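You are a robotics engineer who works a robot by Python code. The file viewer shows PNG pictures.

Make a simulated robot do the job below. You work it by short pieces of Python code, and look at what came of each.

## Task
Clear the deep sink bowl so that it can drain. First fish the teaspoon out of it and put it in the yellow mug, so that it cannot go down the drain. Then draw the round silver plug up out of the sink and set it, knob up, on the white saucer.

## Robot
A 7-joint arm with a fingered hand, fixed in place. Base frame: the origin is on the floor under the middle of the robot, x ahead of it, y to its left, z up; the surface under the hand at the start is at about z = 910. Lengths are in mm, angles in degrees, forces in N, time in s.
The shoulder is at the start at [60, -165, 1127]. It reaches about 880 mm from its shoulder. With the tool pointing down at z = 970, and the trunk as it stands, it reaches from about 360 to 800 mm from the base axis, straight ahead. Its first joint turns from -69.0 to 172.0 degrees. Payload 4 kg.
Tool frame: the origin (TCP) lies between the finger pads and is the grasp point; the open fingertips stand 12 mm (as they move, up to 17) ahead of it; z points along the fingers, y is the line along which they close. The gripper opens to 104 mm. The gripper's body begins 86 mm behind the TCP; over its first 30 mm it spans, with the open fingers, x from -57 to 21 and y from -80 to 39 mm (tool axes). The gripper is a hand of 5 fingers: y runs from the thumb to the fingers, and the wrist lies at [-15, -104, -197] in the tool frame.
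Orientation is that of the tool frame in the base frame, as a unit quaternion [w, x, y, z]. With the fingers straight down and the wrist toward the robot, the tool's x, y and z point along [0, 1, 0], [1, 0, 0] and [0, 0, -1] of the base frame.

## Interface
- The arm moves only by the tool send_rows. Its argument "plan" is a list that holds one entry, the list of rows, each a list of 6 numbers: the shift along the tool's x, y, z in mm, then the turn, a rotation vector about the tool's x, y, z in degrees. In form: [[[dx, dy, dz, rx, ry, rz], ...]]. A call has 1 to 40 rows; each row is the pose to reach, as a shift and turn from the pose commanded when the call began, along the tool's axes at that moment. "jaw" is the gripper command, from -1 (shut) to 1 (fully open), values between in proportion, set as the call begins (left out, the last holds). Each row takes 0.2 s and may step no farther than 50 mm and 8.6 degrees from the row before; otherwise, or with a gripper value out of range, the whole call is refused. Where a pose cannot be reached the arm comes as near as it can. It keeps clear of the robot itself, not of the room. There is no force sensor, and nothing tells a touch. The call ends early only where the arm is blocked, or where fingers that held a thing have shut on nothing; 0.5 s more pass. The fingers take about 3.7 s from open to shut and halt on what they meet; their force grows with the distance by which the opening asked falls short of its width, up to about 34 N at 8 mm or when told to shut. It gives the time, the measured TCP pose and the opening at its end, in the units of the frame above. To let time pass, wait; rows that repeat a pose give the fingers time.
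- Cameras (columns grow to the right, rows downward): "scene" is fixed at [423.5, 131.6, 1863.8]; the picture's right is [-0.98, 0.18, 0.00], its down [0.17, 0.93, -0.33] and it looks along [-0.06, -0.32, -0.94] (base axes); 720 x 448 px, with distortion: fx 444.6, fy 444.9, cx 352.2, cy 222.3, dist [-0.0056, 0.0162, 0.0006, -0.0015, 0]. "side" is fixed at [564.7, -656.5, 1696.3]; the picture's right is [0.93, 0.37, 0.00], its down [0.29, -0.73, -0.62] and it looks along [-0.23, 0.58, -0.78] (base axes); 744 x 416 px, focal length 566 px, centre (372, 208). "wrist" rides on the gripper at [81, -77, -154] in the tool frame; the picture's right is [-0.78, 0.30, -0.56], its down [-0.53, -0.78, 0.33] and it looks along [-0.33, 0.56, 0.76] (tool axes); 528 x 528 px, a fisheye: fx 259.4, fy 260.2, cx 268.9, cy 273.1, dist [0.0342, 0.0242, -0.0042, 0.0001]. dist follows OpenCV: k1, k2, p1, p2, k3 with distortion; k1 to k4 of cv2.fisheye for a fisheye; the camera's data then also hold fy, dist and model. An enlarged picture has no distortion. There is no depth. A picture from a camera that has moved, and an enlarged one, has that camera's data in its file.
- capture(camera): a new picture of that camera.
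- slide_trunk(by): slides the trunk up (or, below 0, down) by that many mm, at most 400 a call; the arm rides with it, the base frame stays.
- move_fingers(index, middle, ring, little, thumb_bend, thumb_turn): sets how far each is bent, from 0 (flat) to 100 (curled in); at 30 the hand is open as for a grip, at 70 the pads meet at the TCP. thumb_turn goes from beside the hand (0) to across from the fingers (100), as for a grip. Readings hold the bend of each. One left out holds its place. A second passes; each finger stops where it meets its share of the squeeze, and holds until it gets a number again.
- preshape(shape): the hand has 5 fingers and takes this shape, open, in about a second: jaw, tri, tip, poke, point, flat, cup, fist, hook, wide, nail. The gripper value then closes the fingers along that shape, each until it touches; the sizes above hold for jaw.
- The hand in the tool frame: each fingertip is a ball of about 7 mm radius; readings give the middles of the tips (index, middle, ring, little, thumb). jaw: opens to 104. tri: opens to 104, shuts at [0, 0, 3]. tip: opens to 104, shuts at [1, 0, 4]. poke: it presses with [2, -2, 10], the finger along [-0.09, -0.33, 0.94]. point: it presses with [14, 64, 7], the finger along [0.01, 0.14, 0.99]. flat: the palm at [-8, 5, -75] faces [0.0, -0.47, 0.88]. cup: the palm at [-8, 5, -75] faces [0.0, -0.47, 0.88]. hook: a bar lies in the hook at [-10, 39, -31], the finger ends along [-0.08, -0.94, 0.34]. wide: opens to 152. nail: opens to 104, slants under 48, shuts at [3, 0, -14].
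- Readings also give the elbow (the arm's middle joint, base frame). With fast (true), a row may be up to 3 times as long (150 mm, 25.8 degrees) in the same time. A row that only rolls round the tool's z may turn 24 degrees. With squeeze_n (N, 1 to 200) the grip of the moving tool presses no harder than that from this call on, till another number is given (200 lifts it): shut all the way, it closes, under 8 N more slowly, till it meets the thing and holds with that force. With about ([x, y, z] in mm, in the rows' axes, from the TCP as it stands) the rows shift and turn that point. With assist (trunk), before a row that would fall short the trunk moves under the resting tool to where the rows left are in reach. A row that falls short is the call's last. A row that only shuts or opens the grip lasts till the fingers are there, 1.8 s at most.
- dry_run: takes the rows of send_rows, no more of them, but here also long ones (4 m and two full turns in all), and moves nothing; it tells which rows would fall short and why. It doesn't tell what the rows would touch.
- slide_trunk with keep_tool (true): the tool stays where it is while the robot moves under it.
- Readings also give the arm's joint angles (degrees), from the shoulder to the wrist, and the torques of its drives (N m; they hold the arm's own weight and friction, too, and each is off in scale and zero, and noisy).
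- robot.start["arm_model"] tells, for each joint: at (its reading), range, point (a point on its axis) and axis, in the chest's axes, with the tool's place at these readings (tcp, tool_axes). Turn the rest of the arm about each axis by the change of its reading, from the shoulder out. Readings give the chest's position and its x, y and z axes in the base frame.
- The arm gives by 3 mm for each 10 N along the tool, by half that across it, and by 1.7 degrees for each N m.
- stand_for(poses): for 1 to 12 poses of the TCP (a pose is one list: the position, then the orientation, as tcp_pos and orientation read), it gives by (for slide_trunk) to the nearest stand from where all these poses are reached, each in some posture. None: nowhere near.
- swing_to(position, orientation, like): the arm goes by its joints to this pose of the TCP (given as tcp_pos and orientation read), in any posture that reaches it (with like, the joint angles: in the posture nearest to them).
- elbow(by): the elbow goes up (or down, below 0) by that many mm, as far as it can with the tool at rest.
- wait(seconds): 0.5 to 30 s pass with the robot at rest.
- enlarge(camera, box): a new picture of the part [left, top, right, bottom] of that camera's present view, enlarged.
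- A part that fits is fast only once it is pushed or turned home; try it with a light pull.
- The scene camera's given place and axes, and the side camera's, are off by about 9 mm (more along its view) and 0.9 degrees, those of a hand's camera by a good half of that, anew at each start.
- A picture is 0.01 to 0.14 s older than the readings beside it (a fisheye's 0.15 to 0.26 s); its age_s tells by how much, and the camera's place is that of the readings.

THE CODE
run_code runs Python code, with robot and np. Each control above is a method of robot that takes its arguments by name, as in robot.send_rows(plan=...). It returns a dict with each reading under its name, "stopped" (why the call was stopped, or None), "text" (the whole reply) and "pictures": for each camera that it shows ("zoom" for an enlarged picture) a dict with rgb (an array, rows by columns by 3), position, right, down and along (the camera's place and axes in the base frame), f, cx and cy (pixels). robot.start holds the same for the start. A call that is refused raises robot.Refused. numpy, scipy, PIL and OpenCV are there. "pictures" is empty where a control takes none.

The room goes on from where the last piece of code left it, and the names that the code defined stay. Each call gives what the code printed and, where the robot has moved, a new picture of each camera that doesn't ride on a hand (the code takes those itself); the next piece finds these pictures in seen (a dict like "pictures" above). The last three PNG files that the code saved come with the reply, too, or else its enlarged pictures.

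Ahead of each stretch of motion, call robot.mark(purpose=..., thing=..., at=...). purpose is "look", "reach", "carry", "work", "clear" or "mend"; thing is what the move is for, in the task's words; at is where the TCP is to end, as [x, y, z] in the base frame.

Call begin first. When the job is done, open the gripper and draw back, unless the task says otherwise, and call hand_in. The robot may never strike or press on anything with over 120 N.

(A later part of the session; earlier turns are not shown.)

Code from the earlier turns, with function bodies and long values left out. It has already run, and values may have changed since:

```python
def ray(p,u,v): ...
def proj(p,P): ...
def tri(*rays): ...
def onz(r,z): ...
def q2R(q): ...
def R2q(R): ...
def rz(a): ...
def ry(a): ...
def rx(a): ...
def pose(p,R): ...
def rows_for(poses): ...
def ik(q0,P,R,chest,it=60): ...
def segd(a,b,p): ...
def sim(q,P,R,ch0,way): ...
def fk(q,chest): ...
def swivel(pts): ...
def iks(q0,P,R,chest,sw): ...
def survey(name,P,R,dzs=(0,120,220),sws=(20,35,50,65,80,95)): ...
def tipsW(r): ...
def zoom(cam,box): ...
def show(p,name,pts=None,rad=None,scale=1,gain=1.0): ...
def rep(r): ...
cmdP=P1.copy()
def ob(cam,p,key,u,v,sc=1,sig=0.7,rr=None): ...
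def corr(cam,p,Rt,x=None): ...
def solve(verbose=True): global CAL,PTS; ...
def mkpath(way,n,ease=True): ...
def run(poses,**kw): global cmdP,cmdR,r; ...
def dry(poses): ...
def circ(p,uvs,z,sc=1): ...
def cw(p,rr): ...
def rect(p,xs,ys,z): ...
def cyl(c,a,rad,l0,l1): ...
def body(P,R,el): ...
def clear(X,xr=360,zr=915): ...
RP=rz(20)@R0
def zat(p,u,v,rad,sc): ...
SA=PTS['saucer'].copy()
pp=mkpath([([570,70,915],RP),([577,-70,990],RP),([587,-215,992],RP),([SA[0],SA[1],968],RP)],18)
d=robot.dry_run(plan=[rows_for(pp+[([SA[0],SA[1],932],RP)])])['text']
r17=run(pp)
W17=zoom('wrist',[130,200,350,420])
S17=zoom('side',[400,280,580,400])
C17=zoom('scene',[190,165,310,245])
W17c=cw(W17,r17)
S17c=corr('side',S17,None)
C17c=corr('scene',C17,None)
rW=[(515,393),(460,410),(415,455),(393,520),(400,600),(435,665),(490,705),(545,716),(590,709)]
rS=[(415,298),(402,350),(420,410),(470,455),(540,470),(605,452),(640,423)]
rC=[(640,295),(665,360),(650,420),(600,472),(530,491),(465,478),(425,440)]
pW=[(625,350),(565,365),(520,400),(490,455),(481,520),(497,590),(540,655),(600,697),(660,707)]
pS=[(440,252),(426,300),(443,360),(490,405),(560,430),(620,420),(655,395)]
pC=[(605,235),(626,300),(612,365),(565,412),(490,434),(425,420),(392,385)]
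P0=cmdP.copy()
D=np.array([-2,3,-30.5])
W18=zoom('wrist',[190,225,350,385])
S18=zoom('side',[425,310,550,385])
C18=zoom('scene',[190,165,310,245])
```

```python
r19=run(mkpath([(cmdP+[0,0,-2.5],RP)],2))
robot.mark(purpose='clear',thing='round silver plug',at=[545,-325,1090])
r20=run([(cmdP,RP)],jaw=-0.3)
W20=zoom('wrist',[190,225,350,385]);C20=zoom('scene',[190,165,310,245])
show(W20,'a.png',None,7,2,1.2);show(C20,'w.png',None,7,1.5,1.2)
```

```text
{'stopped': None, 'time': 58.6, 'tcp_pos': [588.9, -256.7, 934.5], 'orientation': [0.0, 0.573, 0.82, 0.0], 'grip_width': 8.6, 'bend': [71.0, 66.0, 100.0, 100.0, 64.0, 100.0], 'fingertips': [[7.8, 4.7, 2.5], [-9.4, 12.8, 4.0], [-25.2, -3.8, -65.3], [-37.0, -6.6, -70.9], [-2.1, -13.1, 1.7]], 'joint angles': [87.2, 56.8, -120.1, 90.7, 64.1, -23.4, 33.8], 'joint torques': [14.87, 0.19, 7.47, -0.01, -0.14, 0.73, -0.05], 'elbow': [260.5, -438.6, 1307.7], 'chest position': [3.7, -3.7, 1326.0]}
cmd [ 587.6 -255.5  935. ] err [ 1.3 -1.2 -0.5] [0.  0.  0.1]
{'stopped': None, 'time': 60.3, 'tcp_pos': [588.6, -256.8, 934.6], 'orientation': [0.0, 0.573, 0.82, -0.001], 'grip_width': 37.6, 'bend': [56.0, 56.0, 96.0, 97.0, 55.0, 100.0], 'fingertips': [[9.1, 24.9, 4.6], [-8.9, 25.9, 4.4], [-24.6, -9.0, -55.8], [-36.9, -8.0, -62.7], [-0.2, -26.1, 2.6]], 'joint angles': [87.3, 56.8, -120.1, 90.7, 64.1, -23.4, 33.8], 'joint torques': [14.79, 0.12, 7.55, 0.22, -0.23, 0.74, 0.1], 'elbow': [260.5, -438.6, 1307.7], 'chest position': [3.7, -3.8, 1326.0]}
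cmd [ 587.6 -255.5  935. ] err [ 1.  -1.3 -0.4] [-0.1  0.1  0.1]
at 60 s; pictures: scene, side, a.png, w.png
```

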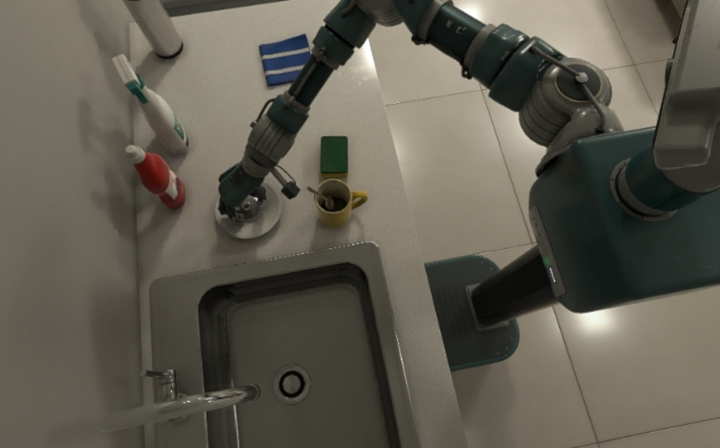

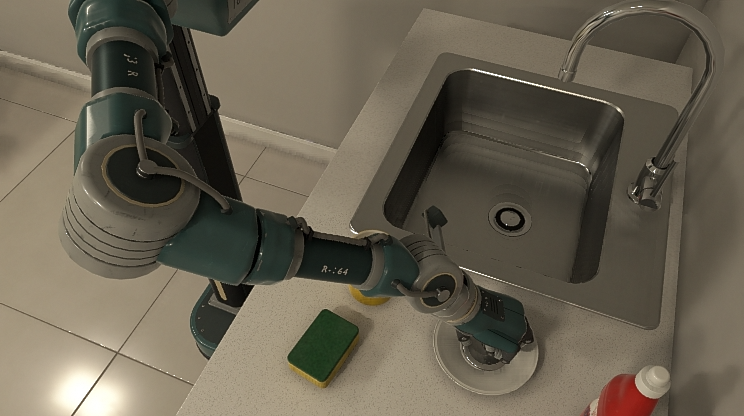

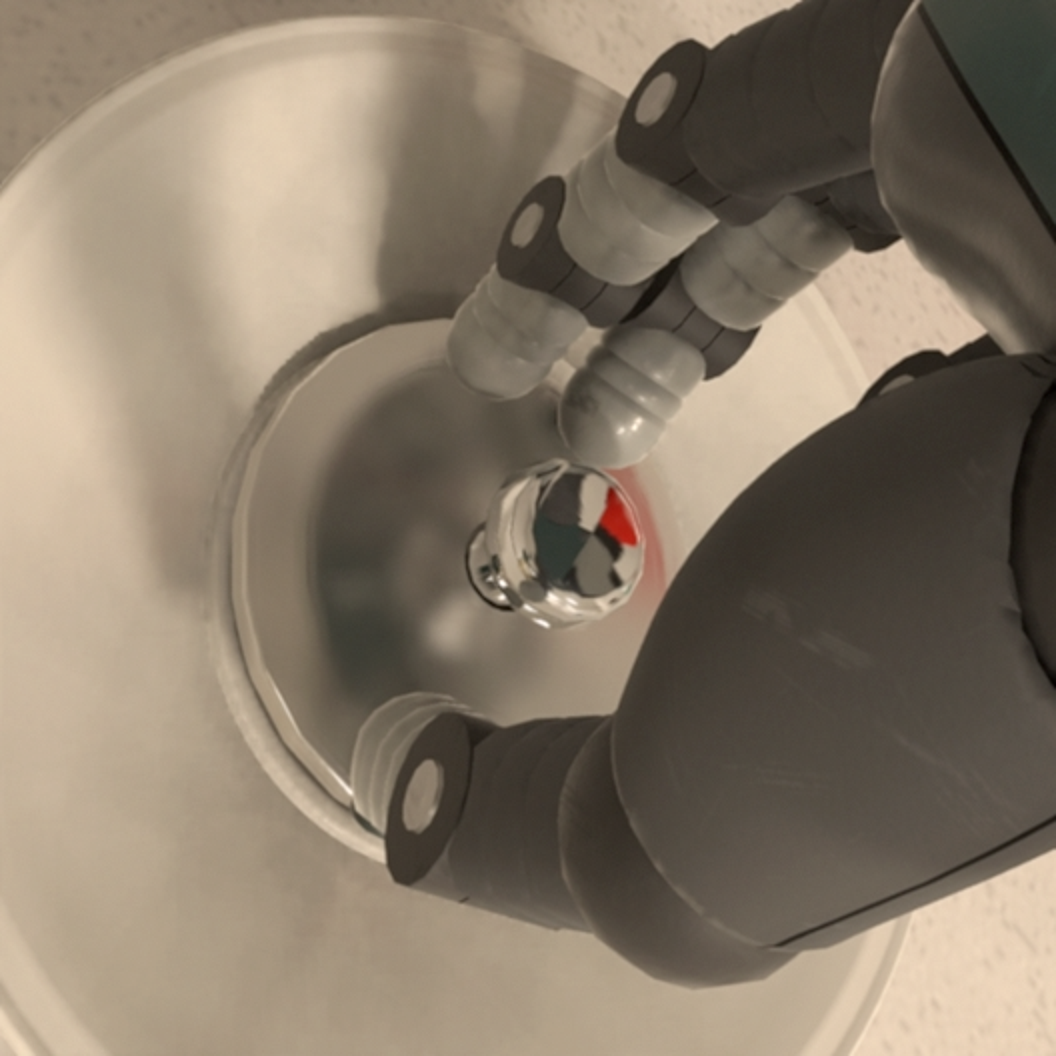

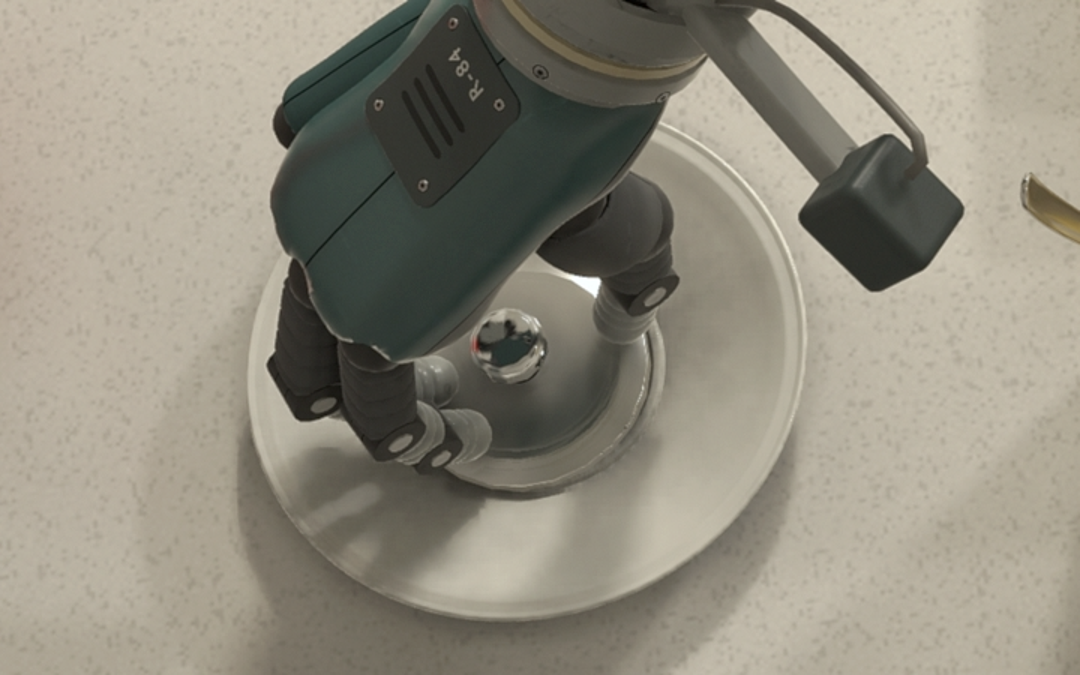

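```python
pp=mkpath([(cmdP+[0,0,45],RP),([545,-325,1090],RP)],11)
d=robot.dry_run(plan=[rows_for(pp)])['text'];print(d)
assert d.startswith('every row')
r21=run(pp,jaw=1)
F1=zoom('scene',[200,150,380,262]);F2=zoom('scene',[232,340,352,420]);F3=robot.capture(camera='wrist')['pictures']['wrist']
show(F1,'a.png',None,7,1,1.1);show(F2,'b.png',None,7,1,1.3);show(F3,'w.png',None,7,2,1.2)
```

```text
every row is in reach
fingertips at the last pose, as now bent (base frame): [[566.0, -308.0, 1086.0], [573.0, -325.0, 1086.0], [546.0, -351.0, 1146.0], [550.0, -363.0, 1153.0], [521.0, -334.0, 1087.0]]
{'stopped': None, 'time': 63.1, 'tcp_pos': [547.0, -326.2, 1090.4], 'orientation': [0.0, 0.573, 0.82, 0.0], 'grip_width': 97.9, 'bend': [30.0, 30.0, 95.0, 96.0, 33.0, 97.0], 'fingertips': [[9.5, 59.2, 3.3], [-9.0, 58.2, 3.8], [-25.0, -7.2, -55.1], [-36.5, -8.1, -62.5], [0.3, -60.6, 1.8]], 'joint angles': [106.3, 75.7, -115.9, 102.9, 85.8, -42.5, 9.1], 'joint torques': [11.29, -3.58, 8.43, -0.26, -0.05, 0.71, 0.05], 'elbow': [157.9, -492.5, 1347.6], 'chest position': [1.5, -5.4, 1328.0]}
cmd [ 545. -325. 1090.] err [ 2.  -1.2  0.4] [0.  0.  0.1]
at 64 s; pictures: scene, side, a.png, b.png, w.png
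```

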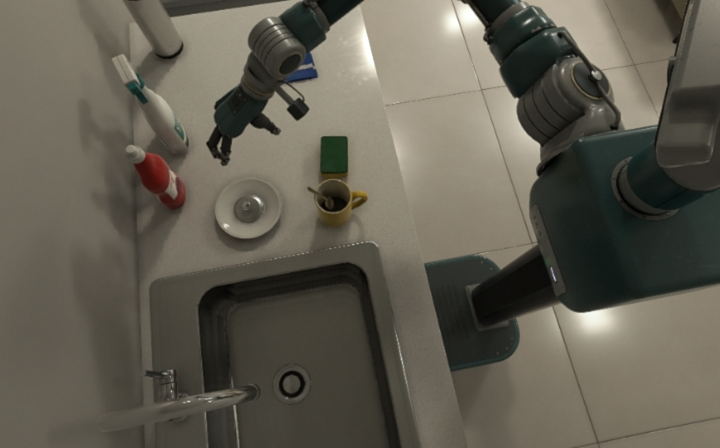

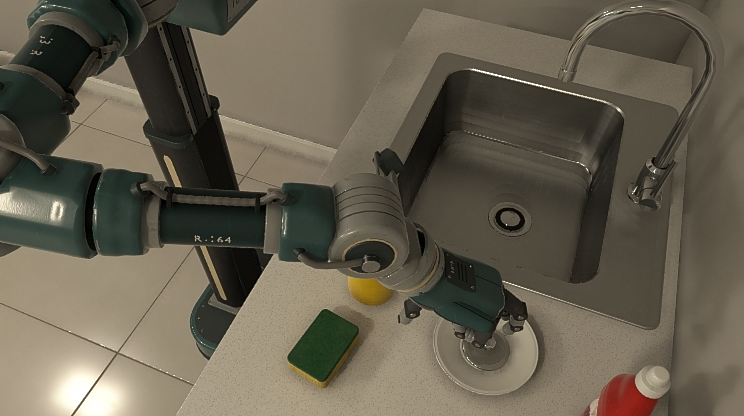

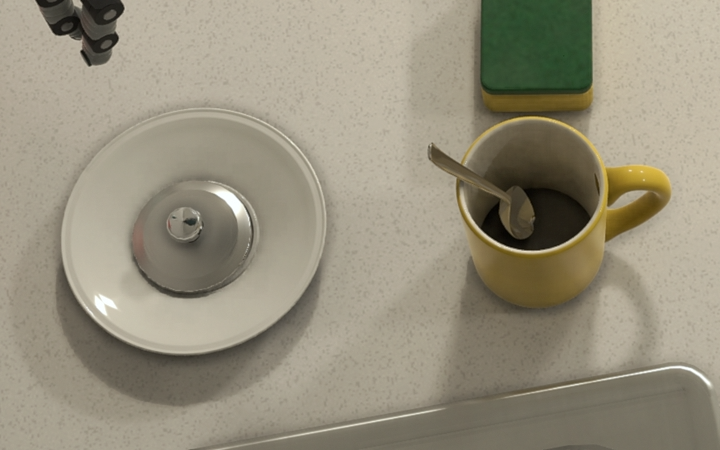

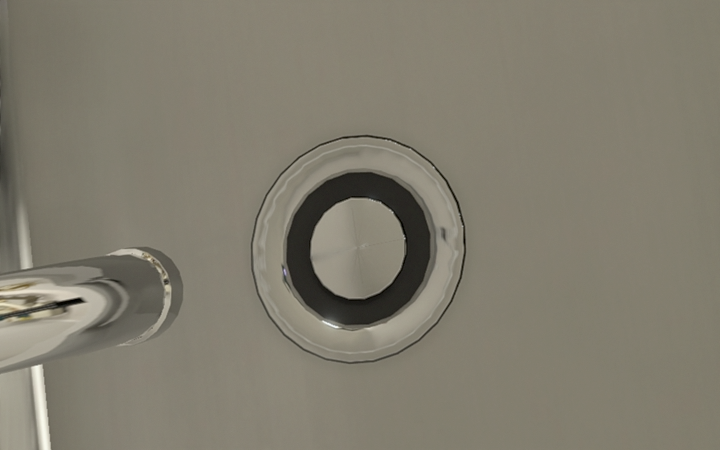

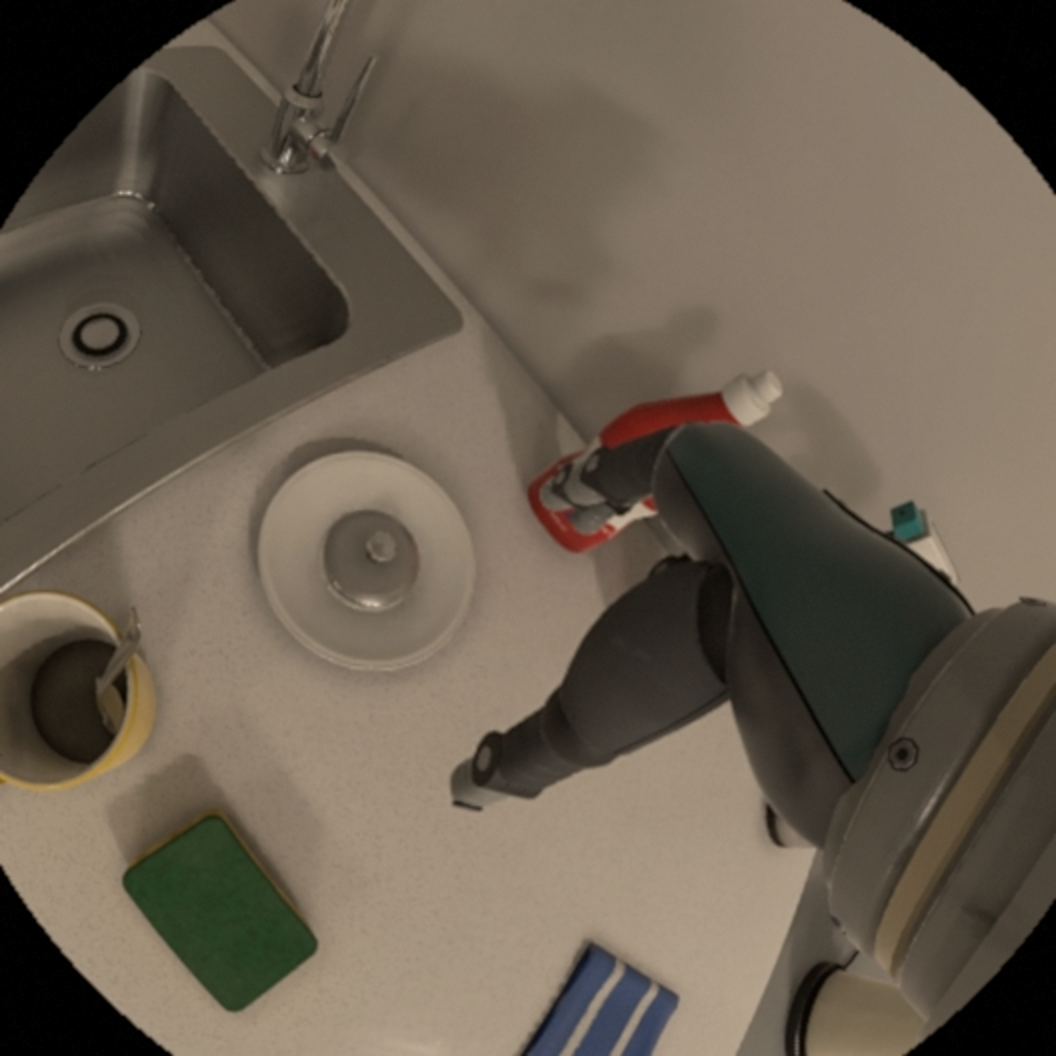

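Request:
hand_in()

```text
Handed in.
```

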